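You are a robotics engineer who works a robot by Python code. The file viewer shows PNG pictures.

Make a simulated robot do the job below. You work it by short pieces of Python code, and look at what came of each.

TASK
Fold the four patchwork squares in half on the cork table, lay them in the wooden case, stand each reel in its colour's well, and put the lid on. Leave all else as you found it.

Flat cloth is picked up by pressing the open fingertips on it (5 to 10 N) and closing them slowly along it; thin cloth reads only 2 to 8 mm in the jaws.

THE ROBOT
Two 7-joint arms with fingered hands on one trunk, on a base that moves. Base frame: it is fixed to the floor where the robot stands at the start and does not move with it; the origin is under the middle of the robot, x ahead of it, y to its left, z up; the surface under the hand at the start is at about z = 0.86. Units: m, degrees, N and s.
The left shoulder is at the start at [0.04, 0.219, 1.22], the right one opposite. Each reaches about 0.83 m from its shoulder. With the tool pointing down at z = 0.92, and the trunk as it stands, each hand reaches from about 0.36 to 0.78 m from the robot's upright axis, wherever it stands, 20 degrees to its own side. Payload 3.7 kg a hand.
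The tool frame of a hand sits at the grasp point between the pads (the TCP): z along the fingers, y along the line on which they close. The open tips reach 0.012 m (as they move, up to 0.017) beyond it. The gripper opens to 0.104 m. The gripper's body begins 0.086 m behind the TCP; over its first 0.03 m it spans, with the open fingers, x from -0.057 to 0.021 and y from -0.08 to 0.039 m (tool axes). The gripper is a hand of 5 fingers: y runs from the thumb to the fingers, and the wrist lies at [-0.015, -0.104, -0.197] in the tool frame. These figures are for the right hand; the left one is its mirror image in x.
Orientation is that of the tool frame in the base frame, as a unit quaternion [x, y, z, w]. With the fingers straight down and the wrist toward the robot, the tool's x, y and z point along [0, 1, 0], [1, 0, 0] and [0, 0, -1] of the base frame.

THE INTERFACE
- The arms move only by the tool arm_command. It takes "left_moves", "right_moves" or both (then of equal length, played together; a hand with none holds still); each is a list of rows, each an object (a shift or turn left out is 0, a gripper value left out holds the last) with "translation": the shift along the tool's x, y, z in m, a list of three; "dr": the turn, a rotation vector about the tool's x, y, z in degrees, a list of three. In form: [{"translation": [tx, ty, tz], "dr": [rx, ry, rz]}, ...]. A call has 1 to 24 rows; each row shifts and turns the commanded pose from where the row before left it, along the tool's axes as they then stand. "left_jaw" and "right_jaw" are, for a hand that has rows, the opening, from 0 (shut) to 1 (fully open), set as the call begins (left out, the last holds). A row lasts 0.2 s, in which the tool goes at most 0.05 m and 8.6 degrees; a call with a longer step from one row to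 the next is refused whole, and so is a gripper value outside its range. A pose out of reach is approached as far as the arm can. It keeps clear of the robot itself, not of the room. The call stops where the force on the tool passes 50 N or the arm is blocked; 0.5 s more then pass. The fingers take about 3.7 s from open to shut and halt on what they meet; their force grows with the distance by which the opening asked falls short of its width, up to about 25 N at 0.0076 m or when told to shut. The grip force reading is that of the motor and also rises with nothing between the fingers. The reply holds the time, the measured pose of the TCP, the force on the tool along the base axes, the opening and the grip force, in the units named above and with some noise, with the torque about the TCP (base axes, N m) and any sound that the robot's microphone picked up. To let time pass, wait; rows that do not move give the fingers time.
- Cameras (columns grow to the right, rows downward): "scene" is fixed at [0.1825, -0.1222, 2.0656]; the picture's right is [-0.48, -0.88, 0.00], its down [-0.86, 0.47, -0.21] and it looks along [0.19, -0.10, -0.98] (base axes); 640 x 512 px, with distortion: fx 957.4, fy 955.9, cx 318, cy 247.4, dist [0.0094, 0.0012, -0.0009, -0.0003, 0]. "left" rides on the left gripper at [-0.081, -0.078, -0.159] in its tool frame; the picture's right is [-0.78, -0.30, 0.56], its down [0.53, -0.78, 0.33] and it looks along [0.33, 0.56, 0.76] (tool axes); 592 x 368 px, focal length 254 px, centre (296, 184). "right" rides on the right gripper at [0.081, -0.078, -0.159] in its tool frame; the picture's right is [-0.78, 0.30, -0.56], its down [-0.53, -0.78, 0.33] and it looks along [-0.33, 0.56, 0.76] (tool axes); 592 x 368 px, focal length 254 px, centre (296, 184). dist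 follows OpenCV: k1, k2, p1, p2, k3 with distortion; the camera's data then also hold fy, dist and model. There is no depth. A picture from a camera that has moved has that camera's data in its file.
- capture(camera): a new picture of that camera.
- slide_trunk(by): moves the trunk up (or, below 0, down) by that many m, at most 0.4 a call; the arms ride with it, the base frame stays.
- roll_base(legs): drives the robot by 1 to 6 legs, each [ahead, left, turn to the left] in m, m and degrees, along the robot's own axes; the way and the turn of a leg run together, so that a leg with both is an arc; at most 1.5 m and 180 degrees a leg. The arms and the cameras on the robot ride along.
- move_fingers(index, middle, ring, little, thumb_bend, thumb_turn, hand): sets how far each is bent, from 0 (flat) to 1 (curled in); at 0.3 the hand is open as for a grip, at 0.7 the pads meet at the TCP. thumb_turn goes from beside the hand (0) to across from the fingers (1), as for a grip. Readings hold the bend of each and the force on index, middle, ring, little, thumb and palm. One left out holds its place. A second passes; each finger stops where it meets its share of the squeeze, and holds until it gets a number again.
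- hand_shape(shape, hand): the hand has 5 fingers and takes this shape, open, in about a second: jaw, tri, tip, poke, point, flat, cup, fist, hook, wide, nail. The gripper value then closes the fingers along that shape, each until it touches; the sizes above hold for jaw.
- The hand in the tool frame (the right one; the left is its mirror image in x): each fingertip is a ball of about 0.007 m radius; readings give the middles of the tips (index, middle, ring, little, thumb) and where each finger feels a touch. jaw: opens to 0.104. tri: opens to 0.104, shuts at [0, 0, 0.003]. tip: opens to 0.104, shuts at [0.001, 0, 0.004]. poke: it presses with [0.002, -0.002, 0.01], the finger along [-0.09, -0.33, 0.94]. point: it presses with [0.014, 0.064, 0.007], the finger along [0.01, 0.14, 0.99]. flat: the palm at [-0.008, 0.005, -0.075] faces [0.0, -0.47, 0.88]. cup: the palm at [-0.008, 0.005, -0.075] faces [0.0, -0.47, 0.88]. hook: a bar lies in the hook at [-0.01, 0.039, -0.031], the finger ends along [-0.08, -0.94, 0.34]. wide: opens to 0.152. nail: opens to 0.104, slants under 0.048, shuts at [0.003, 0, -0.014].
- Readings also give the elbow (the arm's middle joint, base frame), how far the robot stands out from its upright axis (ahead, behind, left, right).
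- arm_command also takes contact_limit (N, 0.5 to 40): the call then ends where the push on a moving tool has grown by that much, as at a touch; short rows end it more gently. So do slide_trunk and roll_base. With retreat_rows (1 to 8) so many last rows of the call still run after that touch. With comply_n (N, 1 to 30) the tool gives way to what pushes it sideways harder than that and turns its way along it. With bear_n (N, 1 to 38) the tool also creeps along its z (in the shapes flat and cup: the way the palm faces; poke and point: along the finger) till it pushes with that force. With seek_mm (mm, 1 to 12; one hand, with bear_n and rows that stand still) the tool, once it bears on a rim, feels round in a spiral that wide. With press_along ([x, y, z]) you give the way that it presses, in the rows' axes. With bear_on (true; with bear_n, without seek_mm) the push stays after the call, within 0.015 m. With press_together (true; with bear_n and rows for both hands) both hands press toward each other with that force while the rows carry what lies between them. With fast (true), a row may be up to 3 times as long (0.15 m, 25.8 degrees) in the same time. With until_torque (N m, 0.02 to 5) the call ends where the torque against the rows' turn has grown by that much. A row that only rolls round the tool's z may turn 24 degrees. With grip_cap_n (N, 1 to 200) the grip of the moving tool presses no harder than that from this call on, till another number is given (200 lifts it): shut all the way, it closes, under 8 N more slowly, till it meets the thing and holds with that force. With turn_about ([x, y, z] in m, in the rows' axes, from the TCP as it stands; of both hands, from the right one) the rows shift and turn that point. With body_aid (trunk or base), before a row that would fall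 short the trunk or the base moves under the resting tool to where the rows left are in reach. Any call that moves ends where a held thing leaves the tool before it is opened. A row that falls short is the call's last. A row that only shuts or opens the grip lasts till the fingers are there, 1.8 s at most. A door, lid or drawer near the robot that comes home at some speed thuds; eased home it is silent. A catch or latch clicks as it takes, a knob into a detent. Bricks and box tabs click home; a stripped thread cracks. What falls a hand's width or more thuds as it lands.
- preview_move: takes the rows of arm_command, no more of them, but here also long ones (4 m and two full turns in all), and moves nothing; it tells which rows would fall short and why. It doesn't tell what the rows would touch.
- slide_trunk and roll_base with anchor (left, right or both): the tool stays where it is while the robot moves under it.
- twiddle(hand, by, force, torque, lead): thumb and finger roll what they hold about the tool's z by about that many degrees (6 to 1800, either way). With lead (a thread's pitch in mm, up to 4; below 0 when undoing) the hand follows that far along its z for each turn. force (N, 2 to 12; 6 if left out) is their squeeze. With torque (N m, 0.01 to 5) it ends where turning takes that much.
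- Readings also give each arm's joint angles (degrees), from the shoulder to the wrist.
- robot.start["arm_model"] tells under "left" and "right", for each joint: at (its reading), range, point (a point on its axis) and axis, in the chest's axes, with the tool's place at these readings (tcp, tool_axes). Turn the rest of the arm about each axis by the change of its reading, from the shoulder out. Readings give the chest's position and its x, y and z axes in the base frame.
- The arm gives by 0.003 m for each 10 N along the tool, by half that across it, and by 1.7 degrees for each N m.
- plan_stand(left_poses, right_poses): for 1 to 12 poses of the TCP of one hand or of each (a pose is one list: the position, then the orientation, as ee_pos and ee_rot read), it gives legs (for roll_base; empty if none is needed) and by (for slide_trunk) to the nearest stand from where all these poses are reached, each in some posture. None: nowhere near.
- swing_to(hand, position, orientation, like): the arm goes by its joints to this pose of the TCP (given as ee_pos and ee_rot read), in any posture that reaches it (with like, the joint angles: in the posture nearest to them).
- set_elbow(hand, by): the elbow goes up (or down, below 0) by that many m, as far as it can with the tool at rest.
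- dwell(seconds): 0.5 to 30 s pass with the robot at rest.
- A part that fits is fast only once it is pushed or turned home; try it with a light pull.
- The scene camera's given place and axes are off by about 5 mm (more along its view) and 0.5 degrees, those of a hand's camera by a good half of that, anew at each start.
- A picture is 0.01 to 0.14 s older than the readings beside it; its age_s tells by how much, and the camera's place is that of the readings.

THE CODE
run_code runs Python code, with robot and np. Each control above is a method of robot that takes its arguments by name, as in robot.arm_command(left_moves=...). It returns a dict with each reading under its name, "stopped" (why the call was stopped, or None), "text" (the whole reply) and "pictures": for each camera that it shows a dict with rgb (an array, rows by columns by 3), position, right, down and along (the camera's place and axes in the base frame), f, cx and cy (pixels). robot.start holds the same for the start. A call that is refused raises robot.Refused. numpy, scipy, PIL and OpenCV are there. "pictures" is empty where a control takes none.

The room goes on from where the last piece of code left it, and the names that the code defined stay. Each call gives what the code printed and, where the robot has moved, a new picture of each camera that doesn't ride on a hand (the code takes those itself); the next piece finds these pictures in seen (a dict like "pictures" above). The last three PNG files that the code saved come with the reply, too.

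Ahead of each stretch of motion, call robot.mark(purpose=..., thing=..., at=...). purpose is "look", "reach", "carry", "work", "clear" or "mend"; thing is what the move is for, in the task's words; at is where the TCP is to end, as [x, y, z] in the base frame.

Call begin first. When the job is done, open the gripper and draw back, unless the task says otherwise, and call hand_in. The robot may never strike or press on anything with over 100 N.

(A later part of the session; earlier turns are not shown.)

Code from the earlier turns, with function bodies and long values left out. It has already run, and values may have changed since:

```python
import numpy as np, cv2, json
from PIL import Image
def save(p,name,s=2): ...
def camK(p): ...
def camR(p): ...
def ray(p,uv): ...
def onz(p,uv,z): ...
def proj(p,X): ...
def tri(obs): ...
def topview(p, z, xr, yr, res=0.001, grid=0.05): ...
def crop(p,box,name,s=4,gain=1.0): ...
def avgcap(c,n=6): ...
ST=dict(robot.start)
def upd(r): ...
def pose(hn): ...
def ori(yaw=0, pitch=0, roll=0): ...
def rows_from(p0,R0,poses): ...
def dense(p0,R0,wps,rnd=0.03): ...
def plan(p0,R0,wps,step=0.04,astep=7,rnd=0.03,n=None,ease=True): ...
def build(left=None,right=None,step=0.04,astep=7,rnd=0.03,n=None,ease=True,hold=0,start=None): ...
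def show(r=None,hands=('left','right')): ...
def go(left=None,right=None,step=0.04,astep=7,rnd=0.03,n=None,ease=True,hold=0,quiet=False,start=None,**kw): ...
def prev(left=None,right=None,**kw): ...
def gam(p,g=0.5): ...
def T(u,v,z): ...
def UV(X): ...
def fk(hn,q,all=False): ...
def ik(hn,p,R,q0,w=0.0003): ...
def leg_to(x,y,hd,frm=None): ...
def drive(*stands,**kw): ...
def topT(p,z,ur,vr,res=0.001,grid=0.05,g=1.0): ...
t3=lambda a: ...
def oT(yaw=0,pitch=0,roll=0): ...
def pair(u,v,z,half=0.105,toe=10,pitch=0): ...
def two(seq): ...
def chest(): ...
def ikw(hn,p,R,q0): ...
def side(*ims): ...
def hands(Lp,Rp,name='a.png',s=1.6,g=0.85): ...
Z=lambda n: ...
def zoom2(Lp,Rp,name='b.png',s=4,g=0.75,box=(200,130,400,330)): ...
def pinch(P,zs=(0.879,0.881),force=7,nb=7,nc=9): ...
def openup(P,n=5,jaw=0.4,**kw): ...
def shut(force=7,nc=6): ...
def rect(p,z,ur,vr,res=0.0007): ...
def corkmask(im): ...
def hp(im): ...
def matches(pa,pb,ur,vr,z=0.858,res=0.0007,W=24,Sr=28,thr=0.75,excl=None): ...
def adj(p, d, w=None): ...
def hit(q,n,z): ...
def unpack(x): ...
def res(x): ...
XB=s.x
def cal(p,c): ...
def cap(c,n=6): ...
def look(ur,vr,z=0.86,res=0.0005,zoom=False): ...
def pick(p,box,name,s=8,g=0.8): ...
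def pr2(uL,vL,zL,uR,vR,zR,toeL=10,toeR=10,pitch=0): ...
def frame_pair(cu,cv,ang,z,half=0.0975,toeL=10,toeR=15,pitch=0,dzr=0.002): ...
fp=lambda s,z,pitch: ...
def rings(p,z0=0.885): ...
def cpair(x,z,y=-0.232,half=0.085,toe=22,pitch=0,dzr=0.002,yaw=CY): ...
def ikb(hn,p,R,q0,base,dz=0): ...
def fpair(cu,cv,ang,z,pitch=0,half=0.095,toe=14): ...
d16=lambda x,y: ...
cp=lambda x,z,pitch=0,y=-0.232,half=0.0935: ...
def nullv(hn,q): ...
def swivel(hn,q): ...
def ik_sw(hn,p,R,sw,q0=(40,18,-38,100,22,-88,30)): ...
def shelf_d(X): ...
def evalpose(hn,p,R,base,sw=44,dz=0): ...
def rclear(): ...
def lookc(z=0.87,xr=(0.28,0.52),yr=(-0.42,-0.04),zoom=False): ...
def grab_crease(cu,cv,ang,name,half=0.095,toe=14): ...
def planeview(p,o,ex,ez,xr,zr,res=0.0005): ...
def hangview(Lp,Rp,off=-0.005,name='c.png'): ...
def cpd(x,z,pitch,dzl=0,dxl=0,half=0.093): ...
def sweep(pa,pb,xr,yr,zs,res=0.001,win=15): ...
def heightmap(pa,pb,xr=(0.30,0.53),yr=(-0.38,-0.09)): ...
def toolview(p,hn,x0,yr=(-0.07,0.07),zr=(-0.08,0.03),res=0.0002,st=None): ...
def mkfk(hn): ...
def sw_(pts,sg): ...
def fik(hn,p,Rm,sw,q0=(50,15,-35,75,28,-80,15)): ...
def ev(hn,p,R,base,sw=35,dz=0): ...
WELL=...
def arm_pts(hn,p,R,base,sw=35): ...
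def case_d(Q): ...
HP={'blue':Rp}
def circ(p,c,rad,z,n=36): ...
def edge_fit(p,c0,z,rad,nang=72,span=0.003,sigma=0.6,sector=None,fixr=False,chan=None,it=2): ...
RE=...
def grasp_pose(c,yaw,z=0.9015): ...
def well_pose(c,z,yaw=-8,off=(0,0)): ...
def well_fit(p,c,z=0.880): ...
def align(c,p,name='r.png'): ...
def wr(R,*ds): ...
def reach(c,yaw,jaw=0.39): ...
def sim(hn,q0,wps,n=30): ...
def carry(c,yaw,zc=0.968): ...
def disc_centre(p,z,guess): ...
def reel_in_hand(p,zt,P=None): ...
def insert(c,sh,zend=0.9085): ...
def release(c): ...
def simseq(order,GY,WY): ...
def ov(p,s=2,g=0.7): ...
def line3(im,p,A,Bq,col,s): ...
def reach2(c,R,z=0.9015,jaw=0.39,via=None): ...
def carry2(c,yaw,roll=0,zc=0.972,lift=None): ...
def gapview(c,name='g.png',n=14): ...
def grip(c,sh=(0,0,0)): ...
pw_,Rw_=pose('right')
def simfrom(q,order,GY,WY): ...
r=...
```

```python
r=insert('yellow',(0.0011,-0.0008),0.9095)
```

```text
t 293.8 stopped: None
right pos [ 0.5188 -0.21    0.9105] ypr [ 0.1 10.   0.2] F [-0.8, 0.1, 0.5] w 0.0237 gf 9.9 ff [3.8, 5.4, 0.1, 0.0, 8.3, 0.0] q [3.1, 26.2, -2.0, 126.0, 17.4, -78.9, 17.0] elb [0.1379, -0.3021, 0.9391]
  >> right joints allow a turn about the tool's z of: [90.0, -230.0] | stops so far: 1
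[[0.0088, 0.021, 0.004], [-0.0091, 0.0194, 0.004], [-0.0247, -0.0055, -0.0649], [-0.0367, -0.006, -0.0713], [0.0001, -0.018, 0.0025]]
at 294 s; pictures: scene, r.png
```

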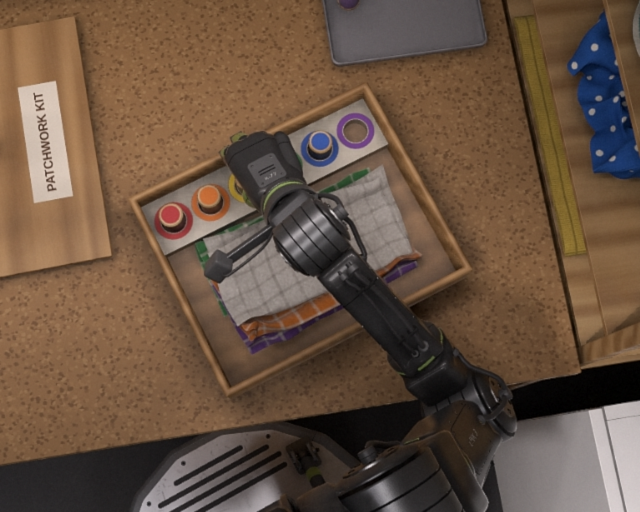

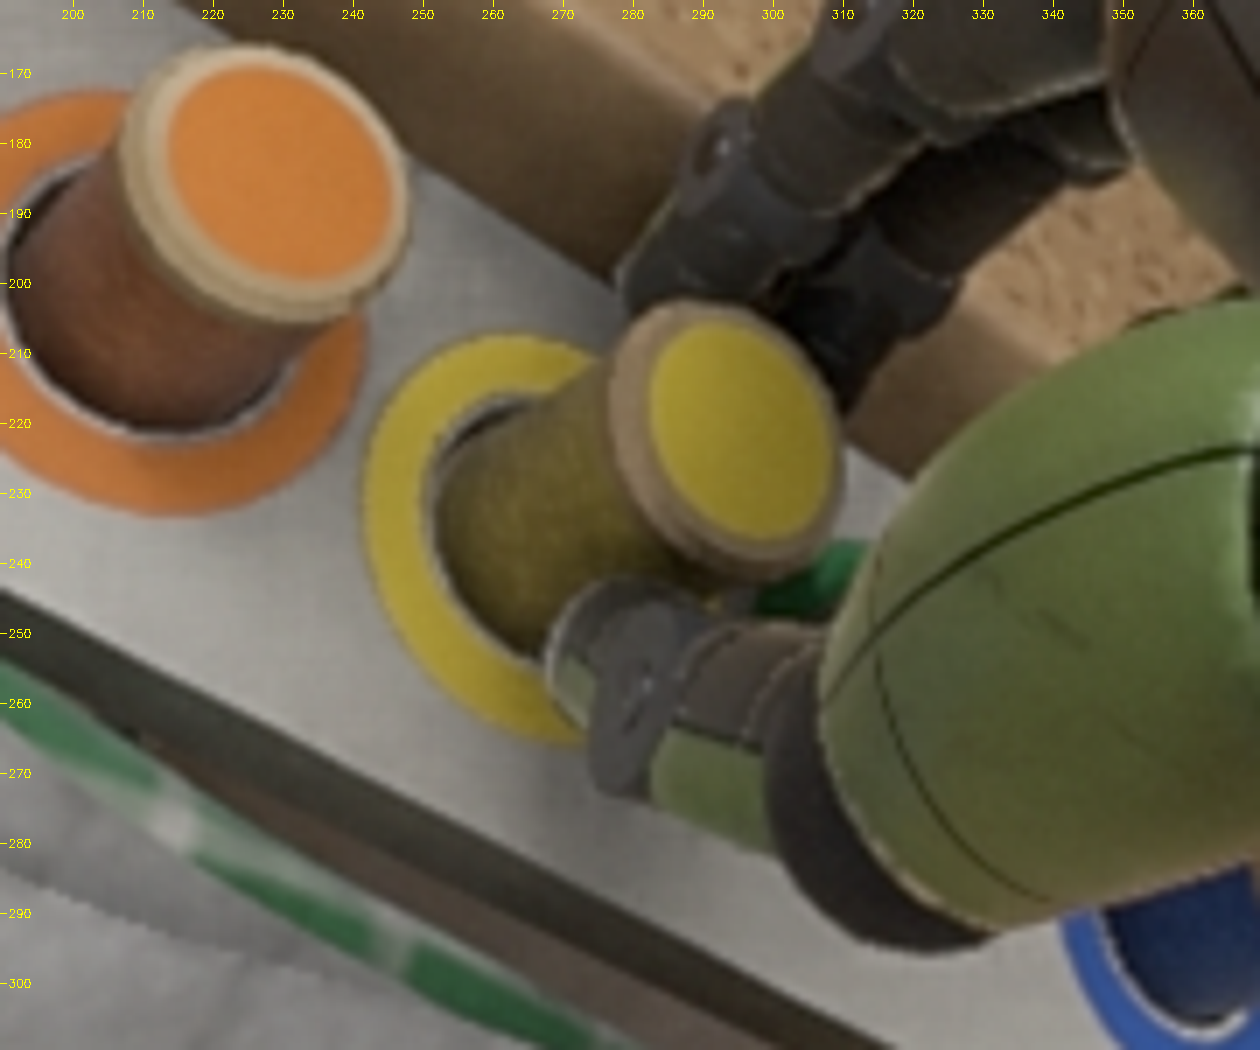

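```python
r=release('yellow')
for gy,wy in ((-15,-8),(-25,-8),(-35,-8),(-25,-15)):
    simfrom(ST['right_joint angles'],['purple'],{'purple':gy},{'purple':wy})
```

```text
t 295.5 stopped: None
right pos [ 0.5163 -0.2107  0.9456] ypr [0.1 9.9 0.2] F [-0.1, -0.2, -0.3] w 0.0319 gf 0.0 ff [0.0, 0.0, 0.0, 0.0, 0.0, 0.0] q [7.3, 27.5, -1.1, 129.4, 20.0, -86.2, 18.0] elb [0.1589, -0.308, 0.945]
  >> right joints allow a turn about the tool's z of: [80.0, -230.0] | stops so far: 1
purple sh 0.104 cs 0.094 ez 0.961 sw 36
purple sh 0.110 cs 0.089 ez 0.958 sw 34
purple sh 0.115 cs 0.084 ez 0.956 sw 33
purple sh 0.119 cs 0.089 ez 0.955 sw 33
at 295 s; pictures: scene, r.png
```

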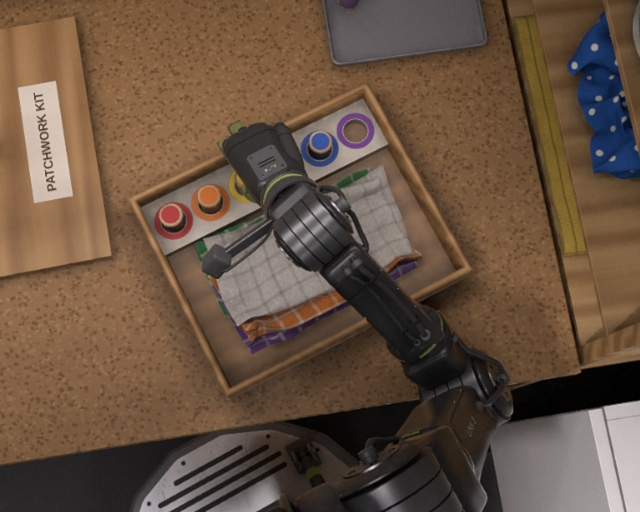

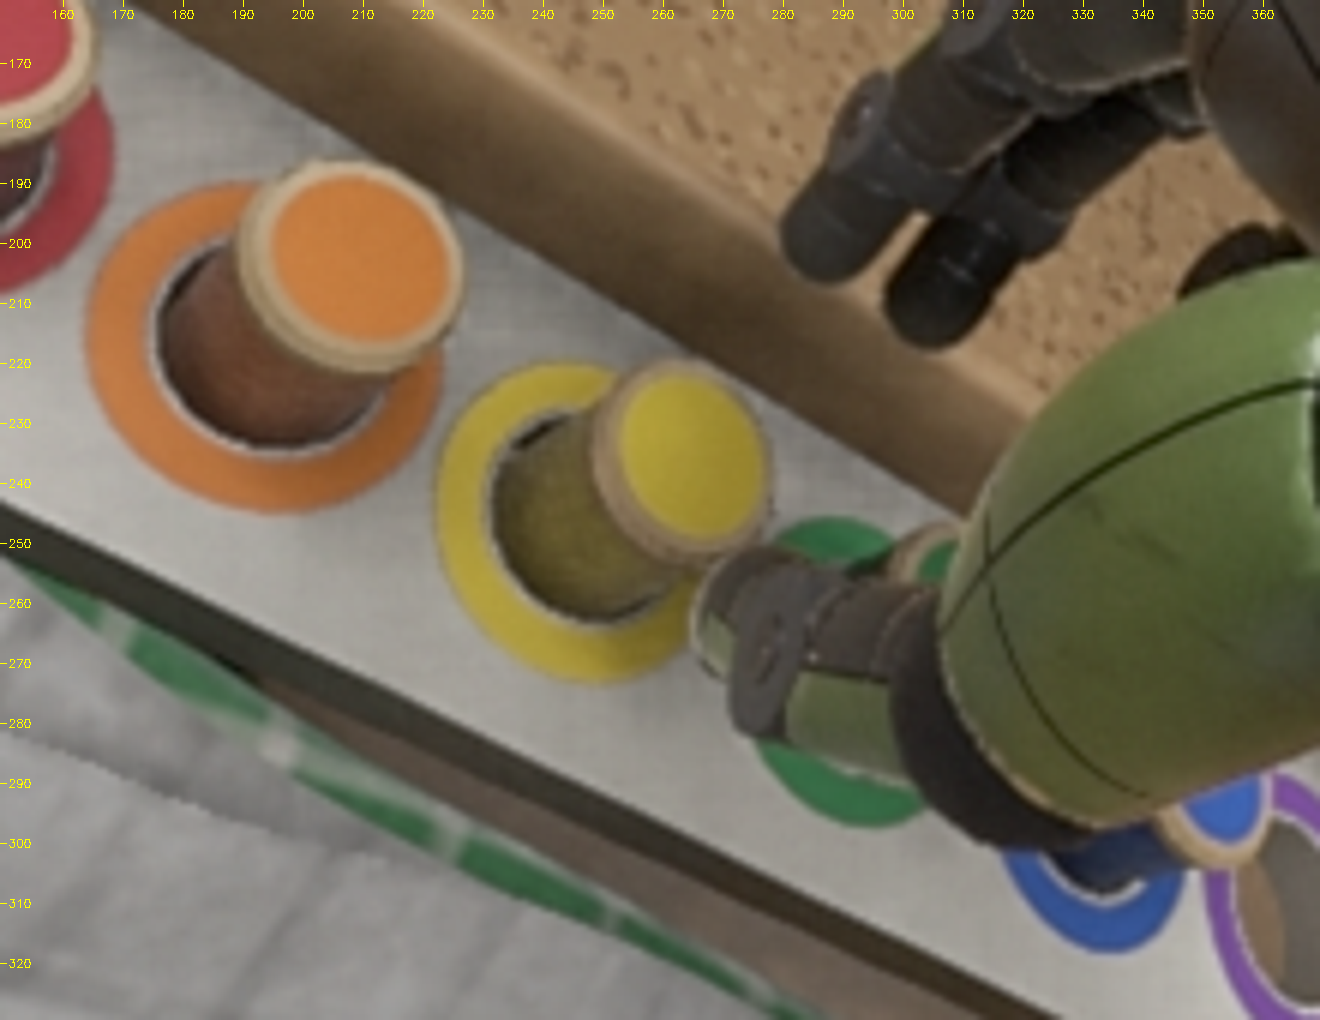

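```python
RE['purple']=T(0.8057,-0.1906,0)-ori(-15,0).apply([0,0.0015,0])
r,e=reach2('purple',ori(-15,10))
```

```text
t 298.6 stopped: None
right pos [ 0.6928 -0.449   0.9032] ypr [-14.9  10.1   0.1] F [-0.1, -0.2, -0.1] w 0.0386 gf 0.1 ff [0.0, 0.0, 0.0, 0.0, 0.0, 0.0] q [37.3, 33.5, 2.1, 63.2, 26.9, -57.6, -1.7] elb [0.2791, -0.3379, 1.025]
  >> right joints allow a turn about the tool's z of: [90.0, -50.0] | stops so far: 1
shelf clearance (axis) 0.177 swivel 26 elbow uv [ 0.3779 -0.2234  1.0244]
top in tool [-0.0021  0.0021 -0.0004]
at 299 s; pictures: scene, r.png
```

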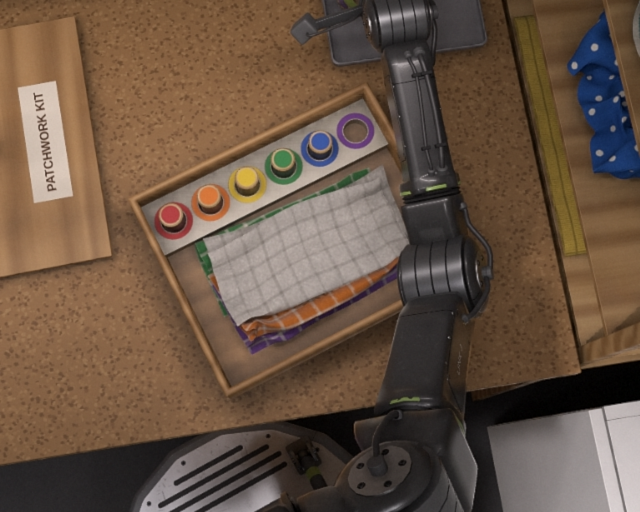

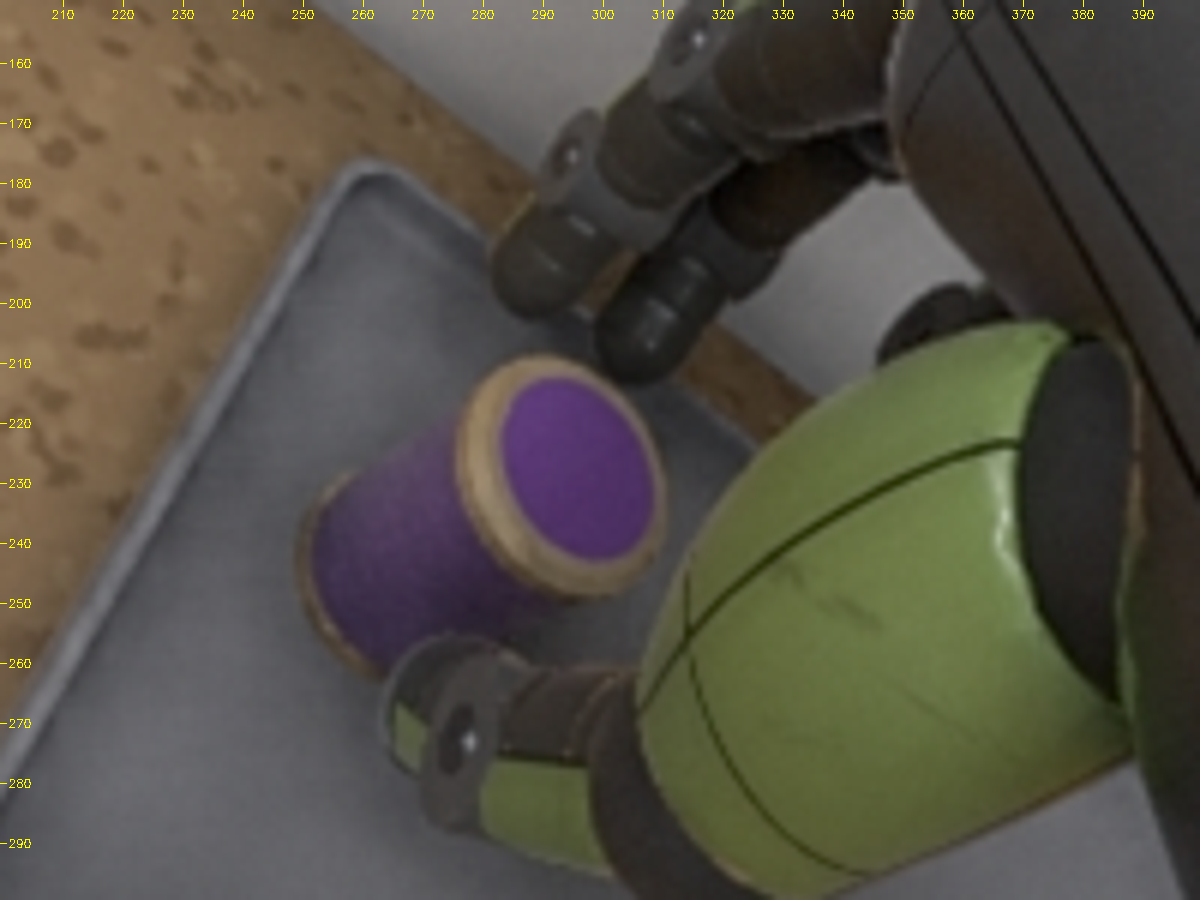

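```python
r=grip('purple',(-0.002,-0.001,0.0018))
if ST['right_gripper_force']>6 and ST['right_gripper_width']>0.017 and not r['stopped']:
    r,d=carry2('purple',-5)
```

```text
t 300.5 stopped: None
right pos [ 0.6919 -0.4505  0.9011] ypr [-14.9  10.1   0.1] F [-0.1, -0.2, -0.2] w 0.0229 gf 10.3 ff [4.9, 4.5, 0.1, 0.0, 9.0, 0.0] q [37.0, 33.5, 2.2, 63.2, 27.0, -57.4, -1.9] elb [0.278, -0.3382, 1.0239]
  >> right joints allow a turn about the tool's z of: [90.0, -50.0] | stops so far: 1
[[0.0091, 0.0187, 0.0033], [-0.008, 0.0191, 0.0034], [-0.0255, -0.0073, -0.0629], [-0.0364, -0.007, -0.0678], [-0.0003, -0.0188, 0.0025]]
   ridge [ 0.6957 -0.4505] edge [ 0.6955 -0.4504]
in hand: top [-0.0005  0.0045 -0.0021] bottom [ 0.0009 -0.0034  0.0391] 0.93 bottom-top [-0.2  1.6]
t 302.9 stopped: None
right pos [ 0.5163 -0.3639  0.9207] ypr [-5.1 10.2  0.1] F [-0.1, -0.3, -0.5] w 0.0227 gf 10.4 ff [5.0, 4.5, 0.0, 0.1, 9.1, 0.0] q [-1.2, 33.7, 20.7, 115.2, 35.3, -73.6, 3.0] elb [0.116, -0.344, 0.962]
  >> right joints allow a turn about the tool's z of: [230.0, -200.0] | stops so far: 1
shelf clearance (axis) 0.122 swivel 34 elbow uv [ 0.226  -0.2845  0.9618]
[[0.0091, 0.0187, 0.0033], [-0.008, 0.0191, 0.0034], [-0.0255, -0.0042, -0.0646], [-0.0368, -0.0055, -0.0704], [-0.0003, -0.0188, 0.0025]]
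   ridge [ 0.5207 -0.3629] edge [ 0.5195 -0.3622]
top [ 0.5207 -0.3649] 0.0119 1.0 bottom [ 0.5195 -0.3622] 0.89 well [ 0.5214 -0.362 ] 0.98 well-bottom mm [1.9 0.1] well-top [0.7 2.8]
h 0.0034 parallax mm [-1.9  1.6]
at 303 s; pictures: scene, r.png, g.png
```

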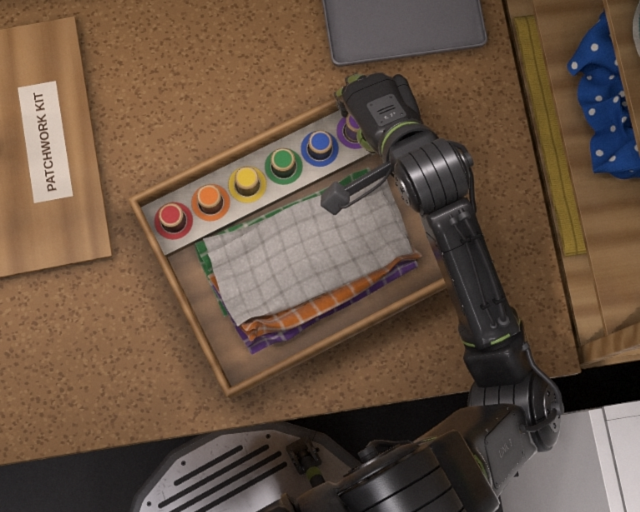

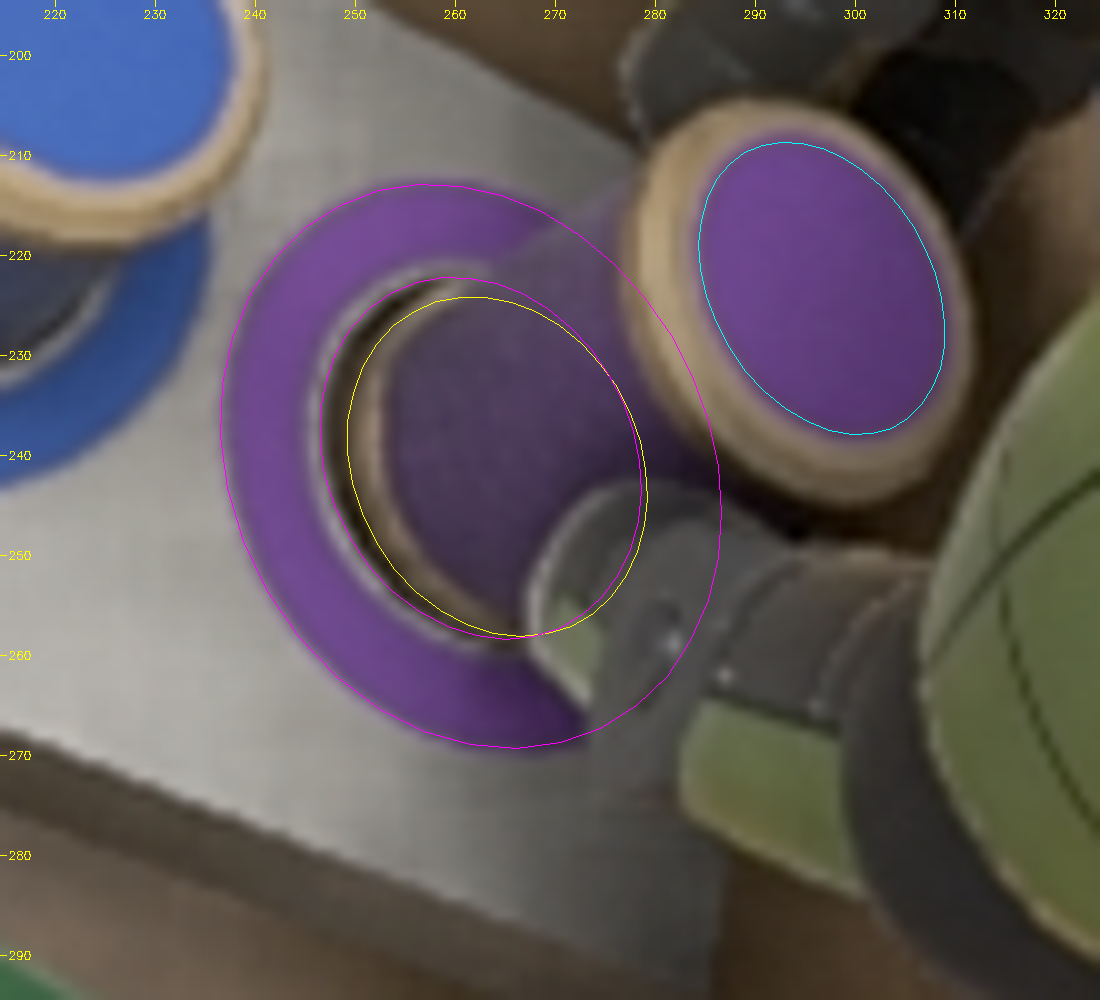

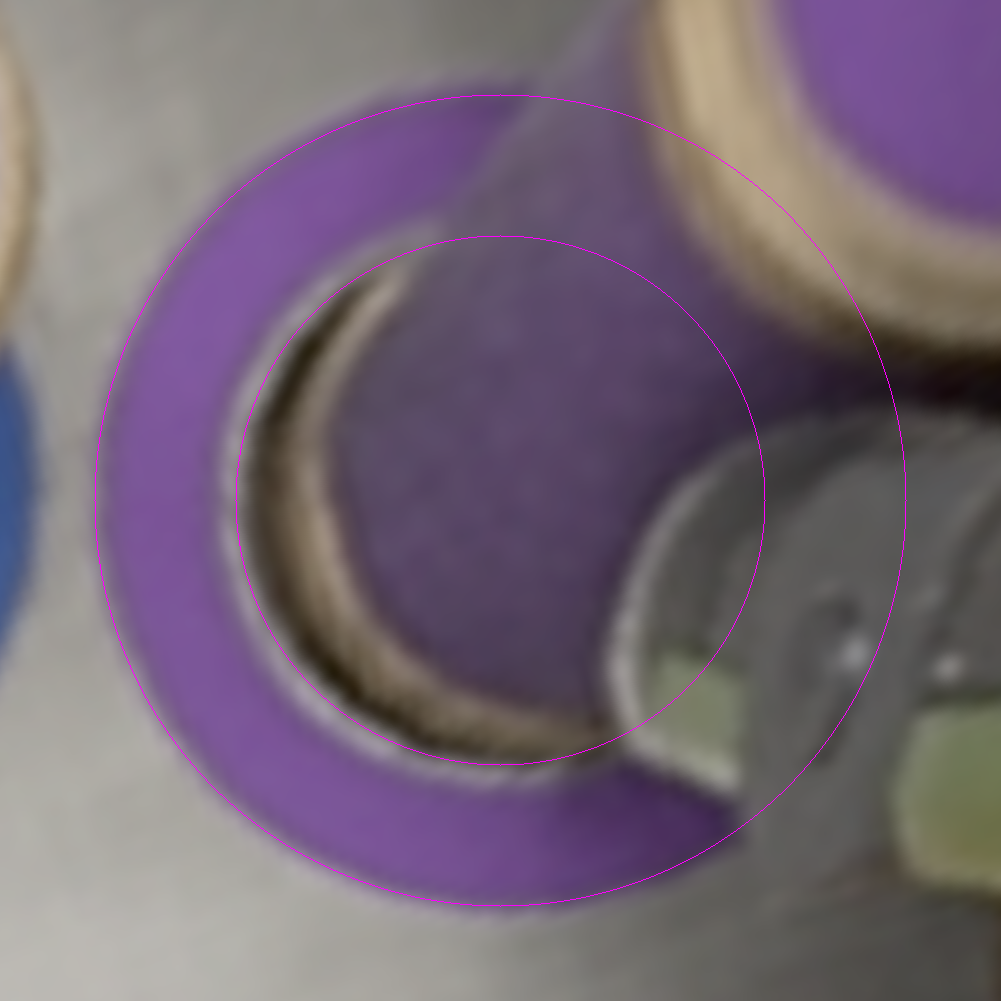

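```python
r=insert('purple',(0.0012,0.0003),0.9095)
```

```text
t 304.4 stopped: None
right pos [ 0.5169 -0.3638  0.9094] ypr [-5.1 10.2  0.1] F [-0.8, 0.1, 0.2] w 0.0227 gf 10.1 ff [4.8, 5.8, 0.0, 0.0, 9.3, 0.0] q [-2.0, 32.9, 20.2, 114.1, 34.7, -71.7, 2.3] elb [0.113, -0.341, 0.9588]
  >> right joints allow a turn about the tool's z of: [230.0, -200.0] | stops so far: 1
[[0.0091, 0.0187, 0.0033], [-0.008, 0.0191, 0.0034], [-0.0255, -0.0042, -0.0646], [-0.0368, -0.0055, -0.0704], [-0.0003, -0.0188, 0.0025]]
at 304 s; pictures: scene, r.png
```

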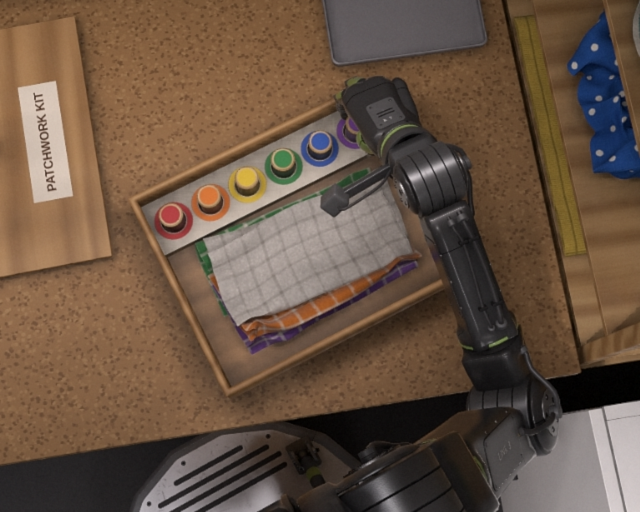

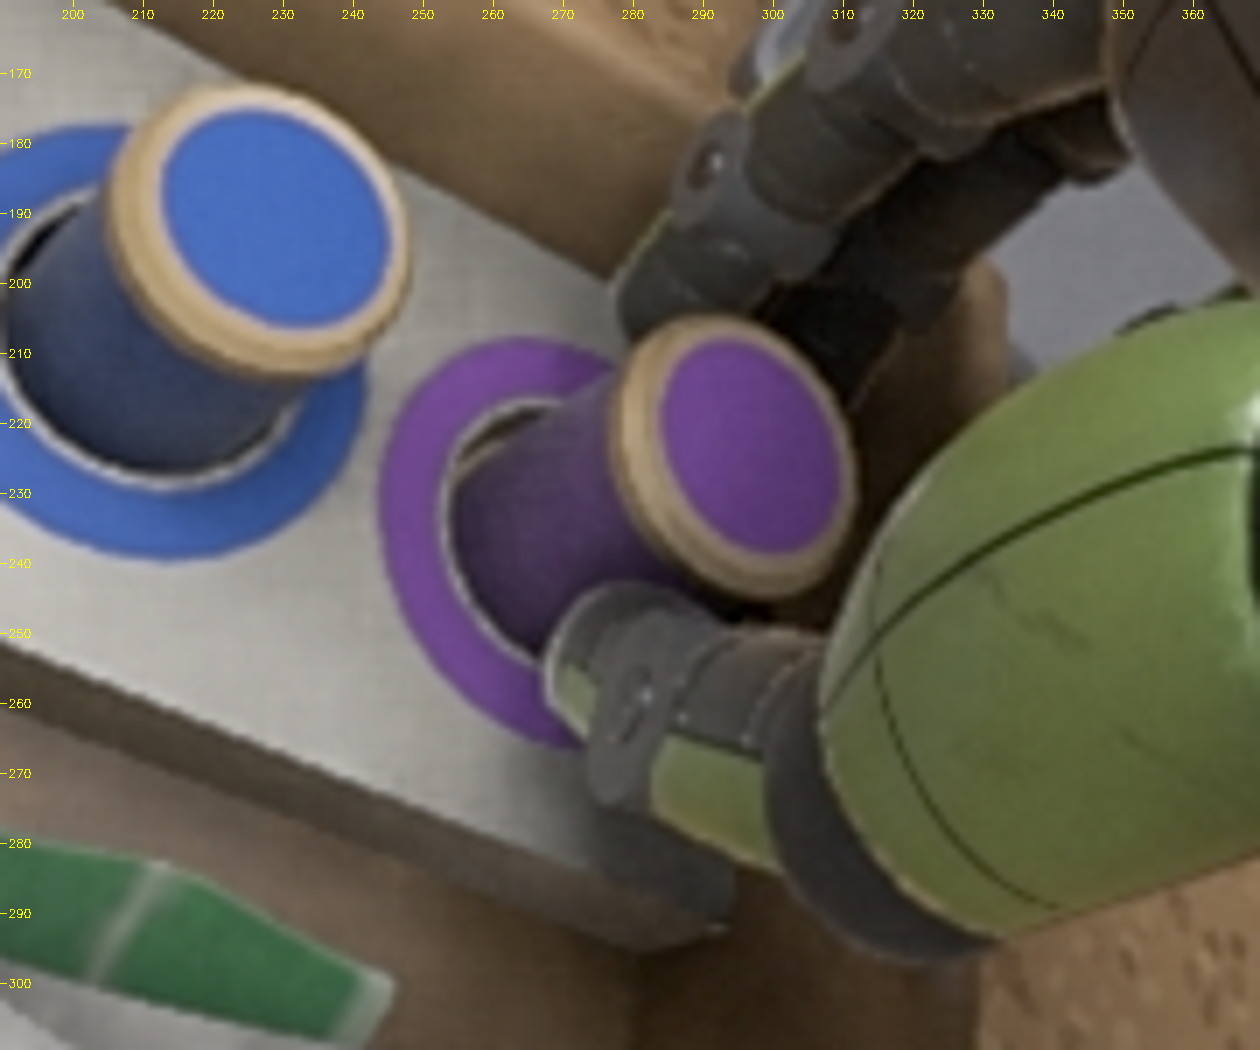

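```python
r=release('purple')
Lp=cap('left',10); HP['Lwait']=Lp
Image.fromarray(ov(Lp,3,0.8)).save('l.png')
show(None,['left']); print(ST['left_fingertips'])
```

```text
t 306.1 stopped: None
right pos [ 0.5152 -0.3634  0.9459] ypr [-5.2 10.1 -0. ] F [-0.1, -0.3, -0.2] w 0.0313 gf 0.1 ff [0.0, 0.1, 0.0, 0.0, 0.0, 0.0] q [0.7, 35.8, 21.3, 117.2, 36.8, -77.7, 4.8] elb [0.125, -0.3541, 0.969]
  >> right joints allow a turn about the tool's z of: [240.0, -200.0] | stops so far: 1
left pos [0.6998 0.1151 0.9898] ypr [ 4.9 -0.3 -0.1] F [-0.4, 0.1, -0.6] w 0.03 gf 0.1 ff [0.0, 0.0, 0.1, 0.0, 0.0, 0.0] q [79.9, 16.8, -79.5, 72.7, 46.4, -75.7, 62.3] elb [0.4069, 0.349, 1.1719]
[[-0.0062, 0.0228, 0.004], [0.011, 0.0232, 0.004], [0.0282, 0.0227, -0.0007], [0.0416, 0.0246, -0.0128], [-0.0006, -0.0232, 0.0028]]
at 306 s; pictures: scene, r.png, l.png
```

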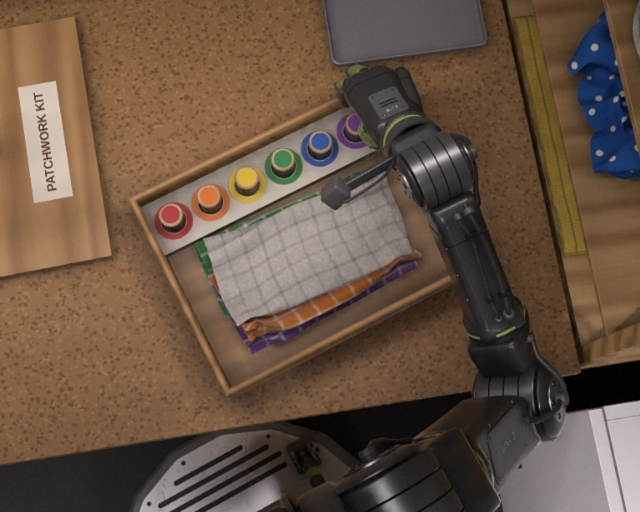

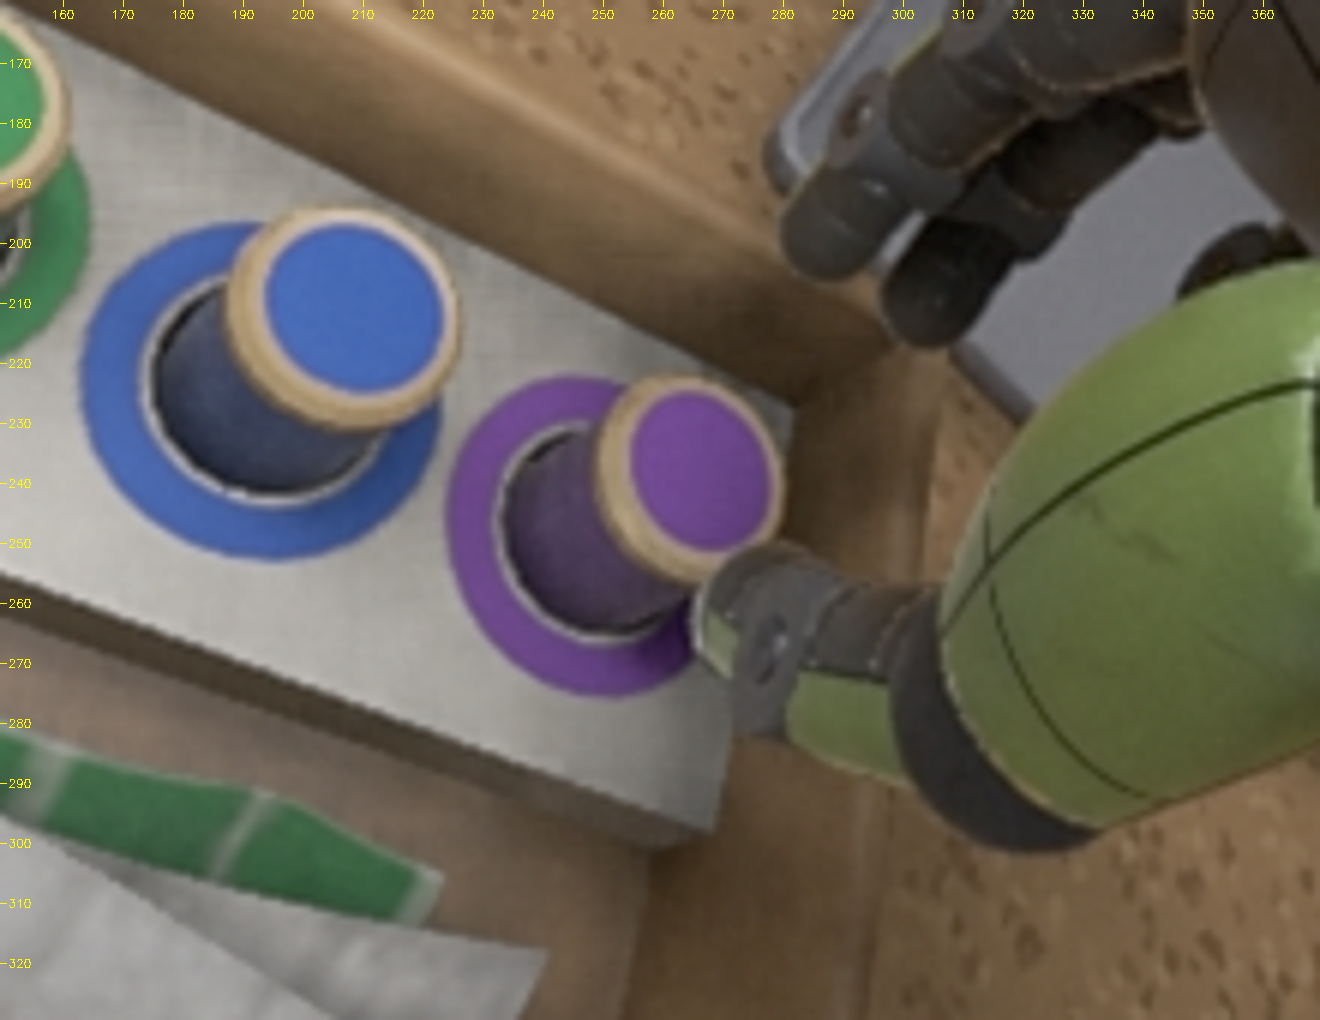

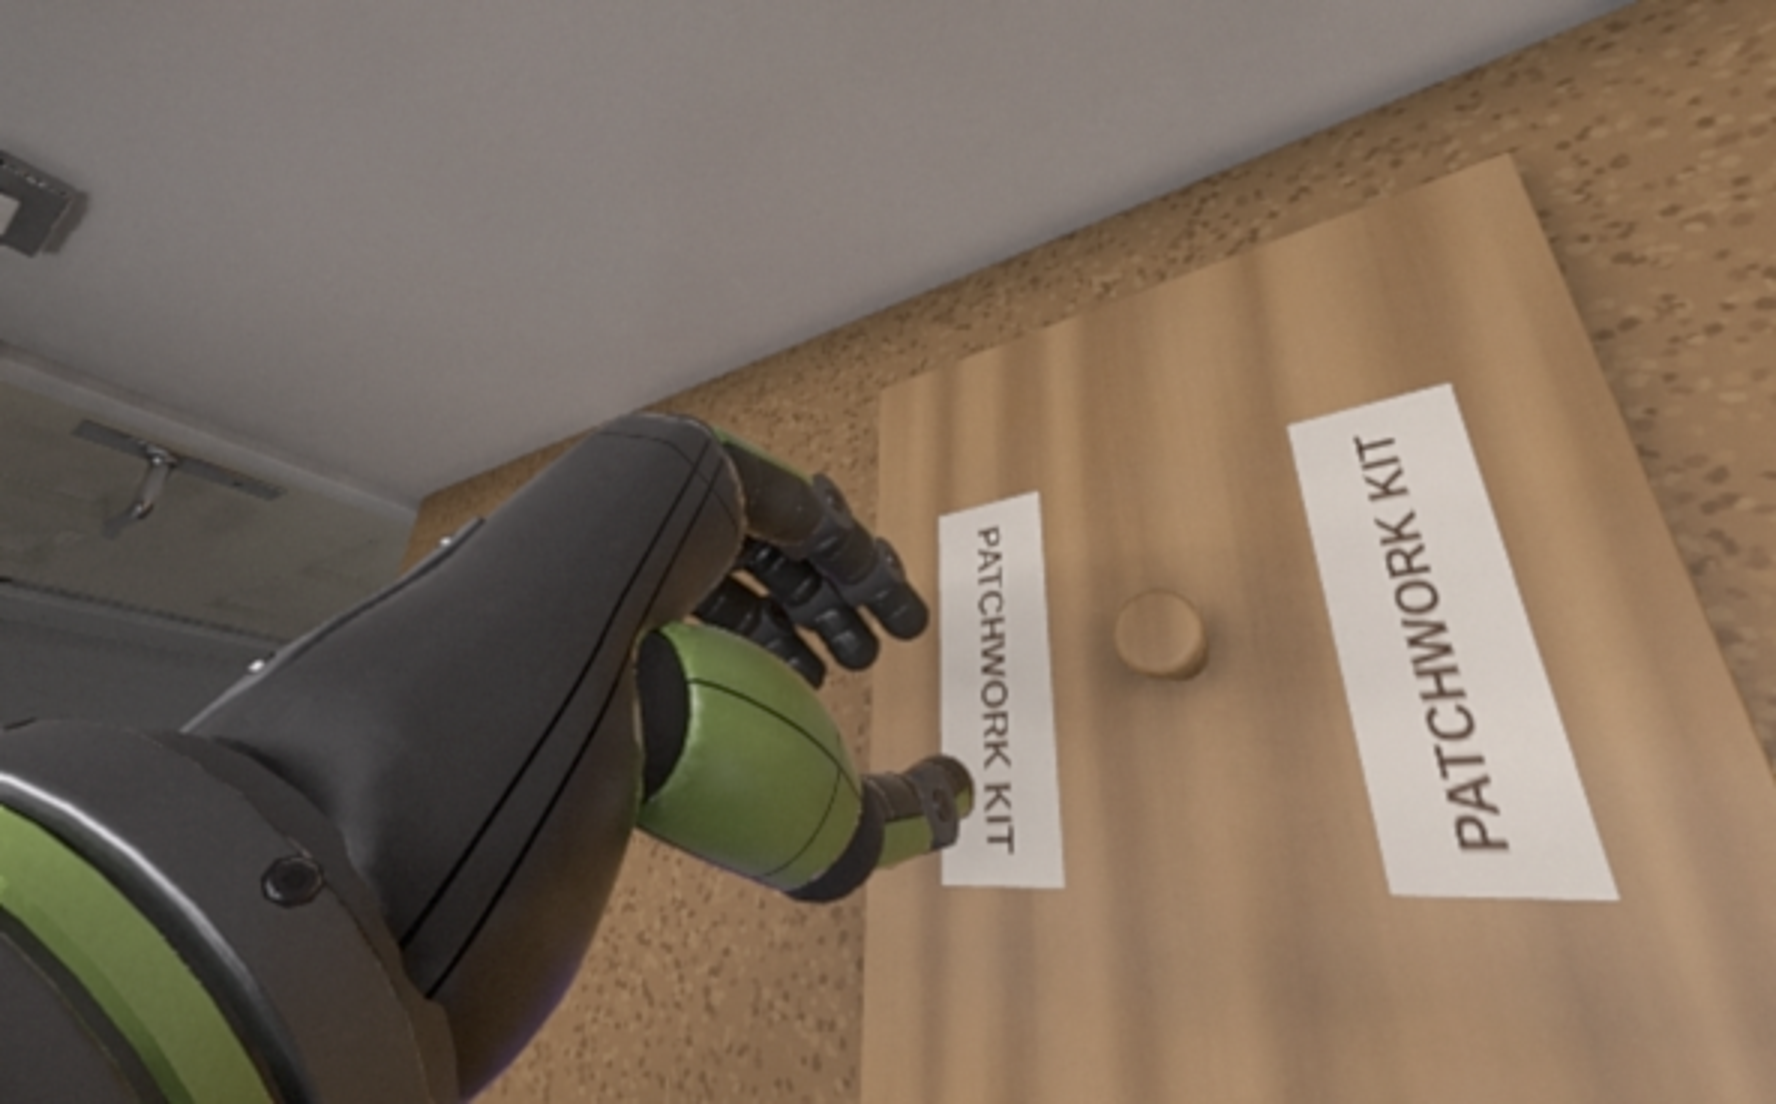

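```python
Sn3=adj(avgcap('scene',12),XB[12:18],XB[19+6*33:25+6*33])
Image.fromarray(topview(gam(Sn3,0.8),0.885,(0.27,0.58),(-0.42,-0.05),0.0003,0.05)).save('a.png')
Rp=cap('right',10); Image.fromarray(ov(Rp,2,0.8)).save('b.png')
Image.fromarray(np.vstack([ov(HP['orange_r'],2,0.8),ov(HP['red_r'],2,0.8)])).save('c.png')
for c in WELL:
    if c=='purple': continue
    cs=disc_centre(Sn3,0.906,np.array(WELL[c])); cw=edge_fit(Sn3,WELL[c],0.88,0.0244,fixr=True,span=0.002)[0]
    print(c,'top - well mm',np.round((cs-cw)*1000,1),'well moved',np.round((cw-np.array(WELL[c]))*1000,1))
for c,k in (('blue','green_r'),('green','green_r'),('red','orange_r'),('orange','orange_r'),('yellow','yellow_r'),('purple','purple_r')):
    p=HP[k]; cw=well_fit(p,c)[0]; print(c,[np.round((disc_centre(p,z,cw)-cw)*1000,1) for z in (0.904,0.906,0.908)])
```

```text
red top - well mm [ 1.5 -0.6] well moved [0.2 0.1]
orange top - well mm [ 1.5 -1.2] well moved [ 0.1 -0.1]
yellow top - well mm [ 1.2 -0.7] well moved [-0.6 -0.3]
green top - well mm [ 1.4 -0.6] well moved [-0.1  0.3]
blue top - well mm [ 0.4 -1.1] well moved [-0.1  0. ]
blue [array([-1.7,  3.8]), array([-3.5,  5.5]), array([-4.8,  7.2])]
green [array([ 3.6, -2.9]), array([ 2.4, -2. ]), array([ 1.3, -1. ])]
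red [array([ 3.9, -2.1]), array([ 2.6, -1.4]), array([ 1.2, -0.8])]
orange [array([ 3.8, -4.4]), array([ 2.4, -3.3]), array([ 1.1, -2.1])]
yellow [array([ 3.9, -3.3]), array([ 2.6, -2.5]), array([ 1.3, -1.6])]
purple [array([ 2.8, -3.3]), array([ 1.6, -2.4]), array([ 0.4, -1.4])]
at 306 s; pictures: a.png, b.png, c.png
```

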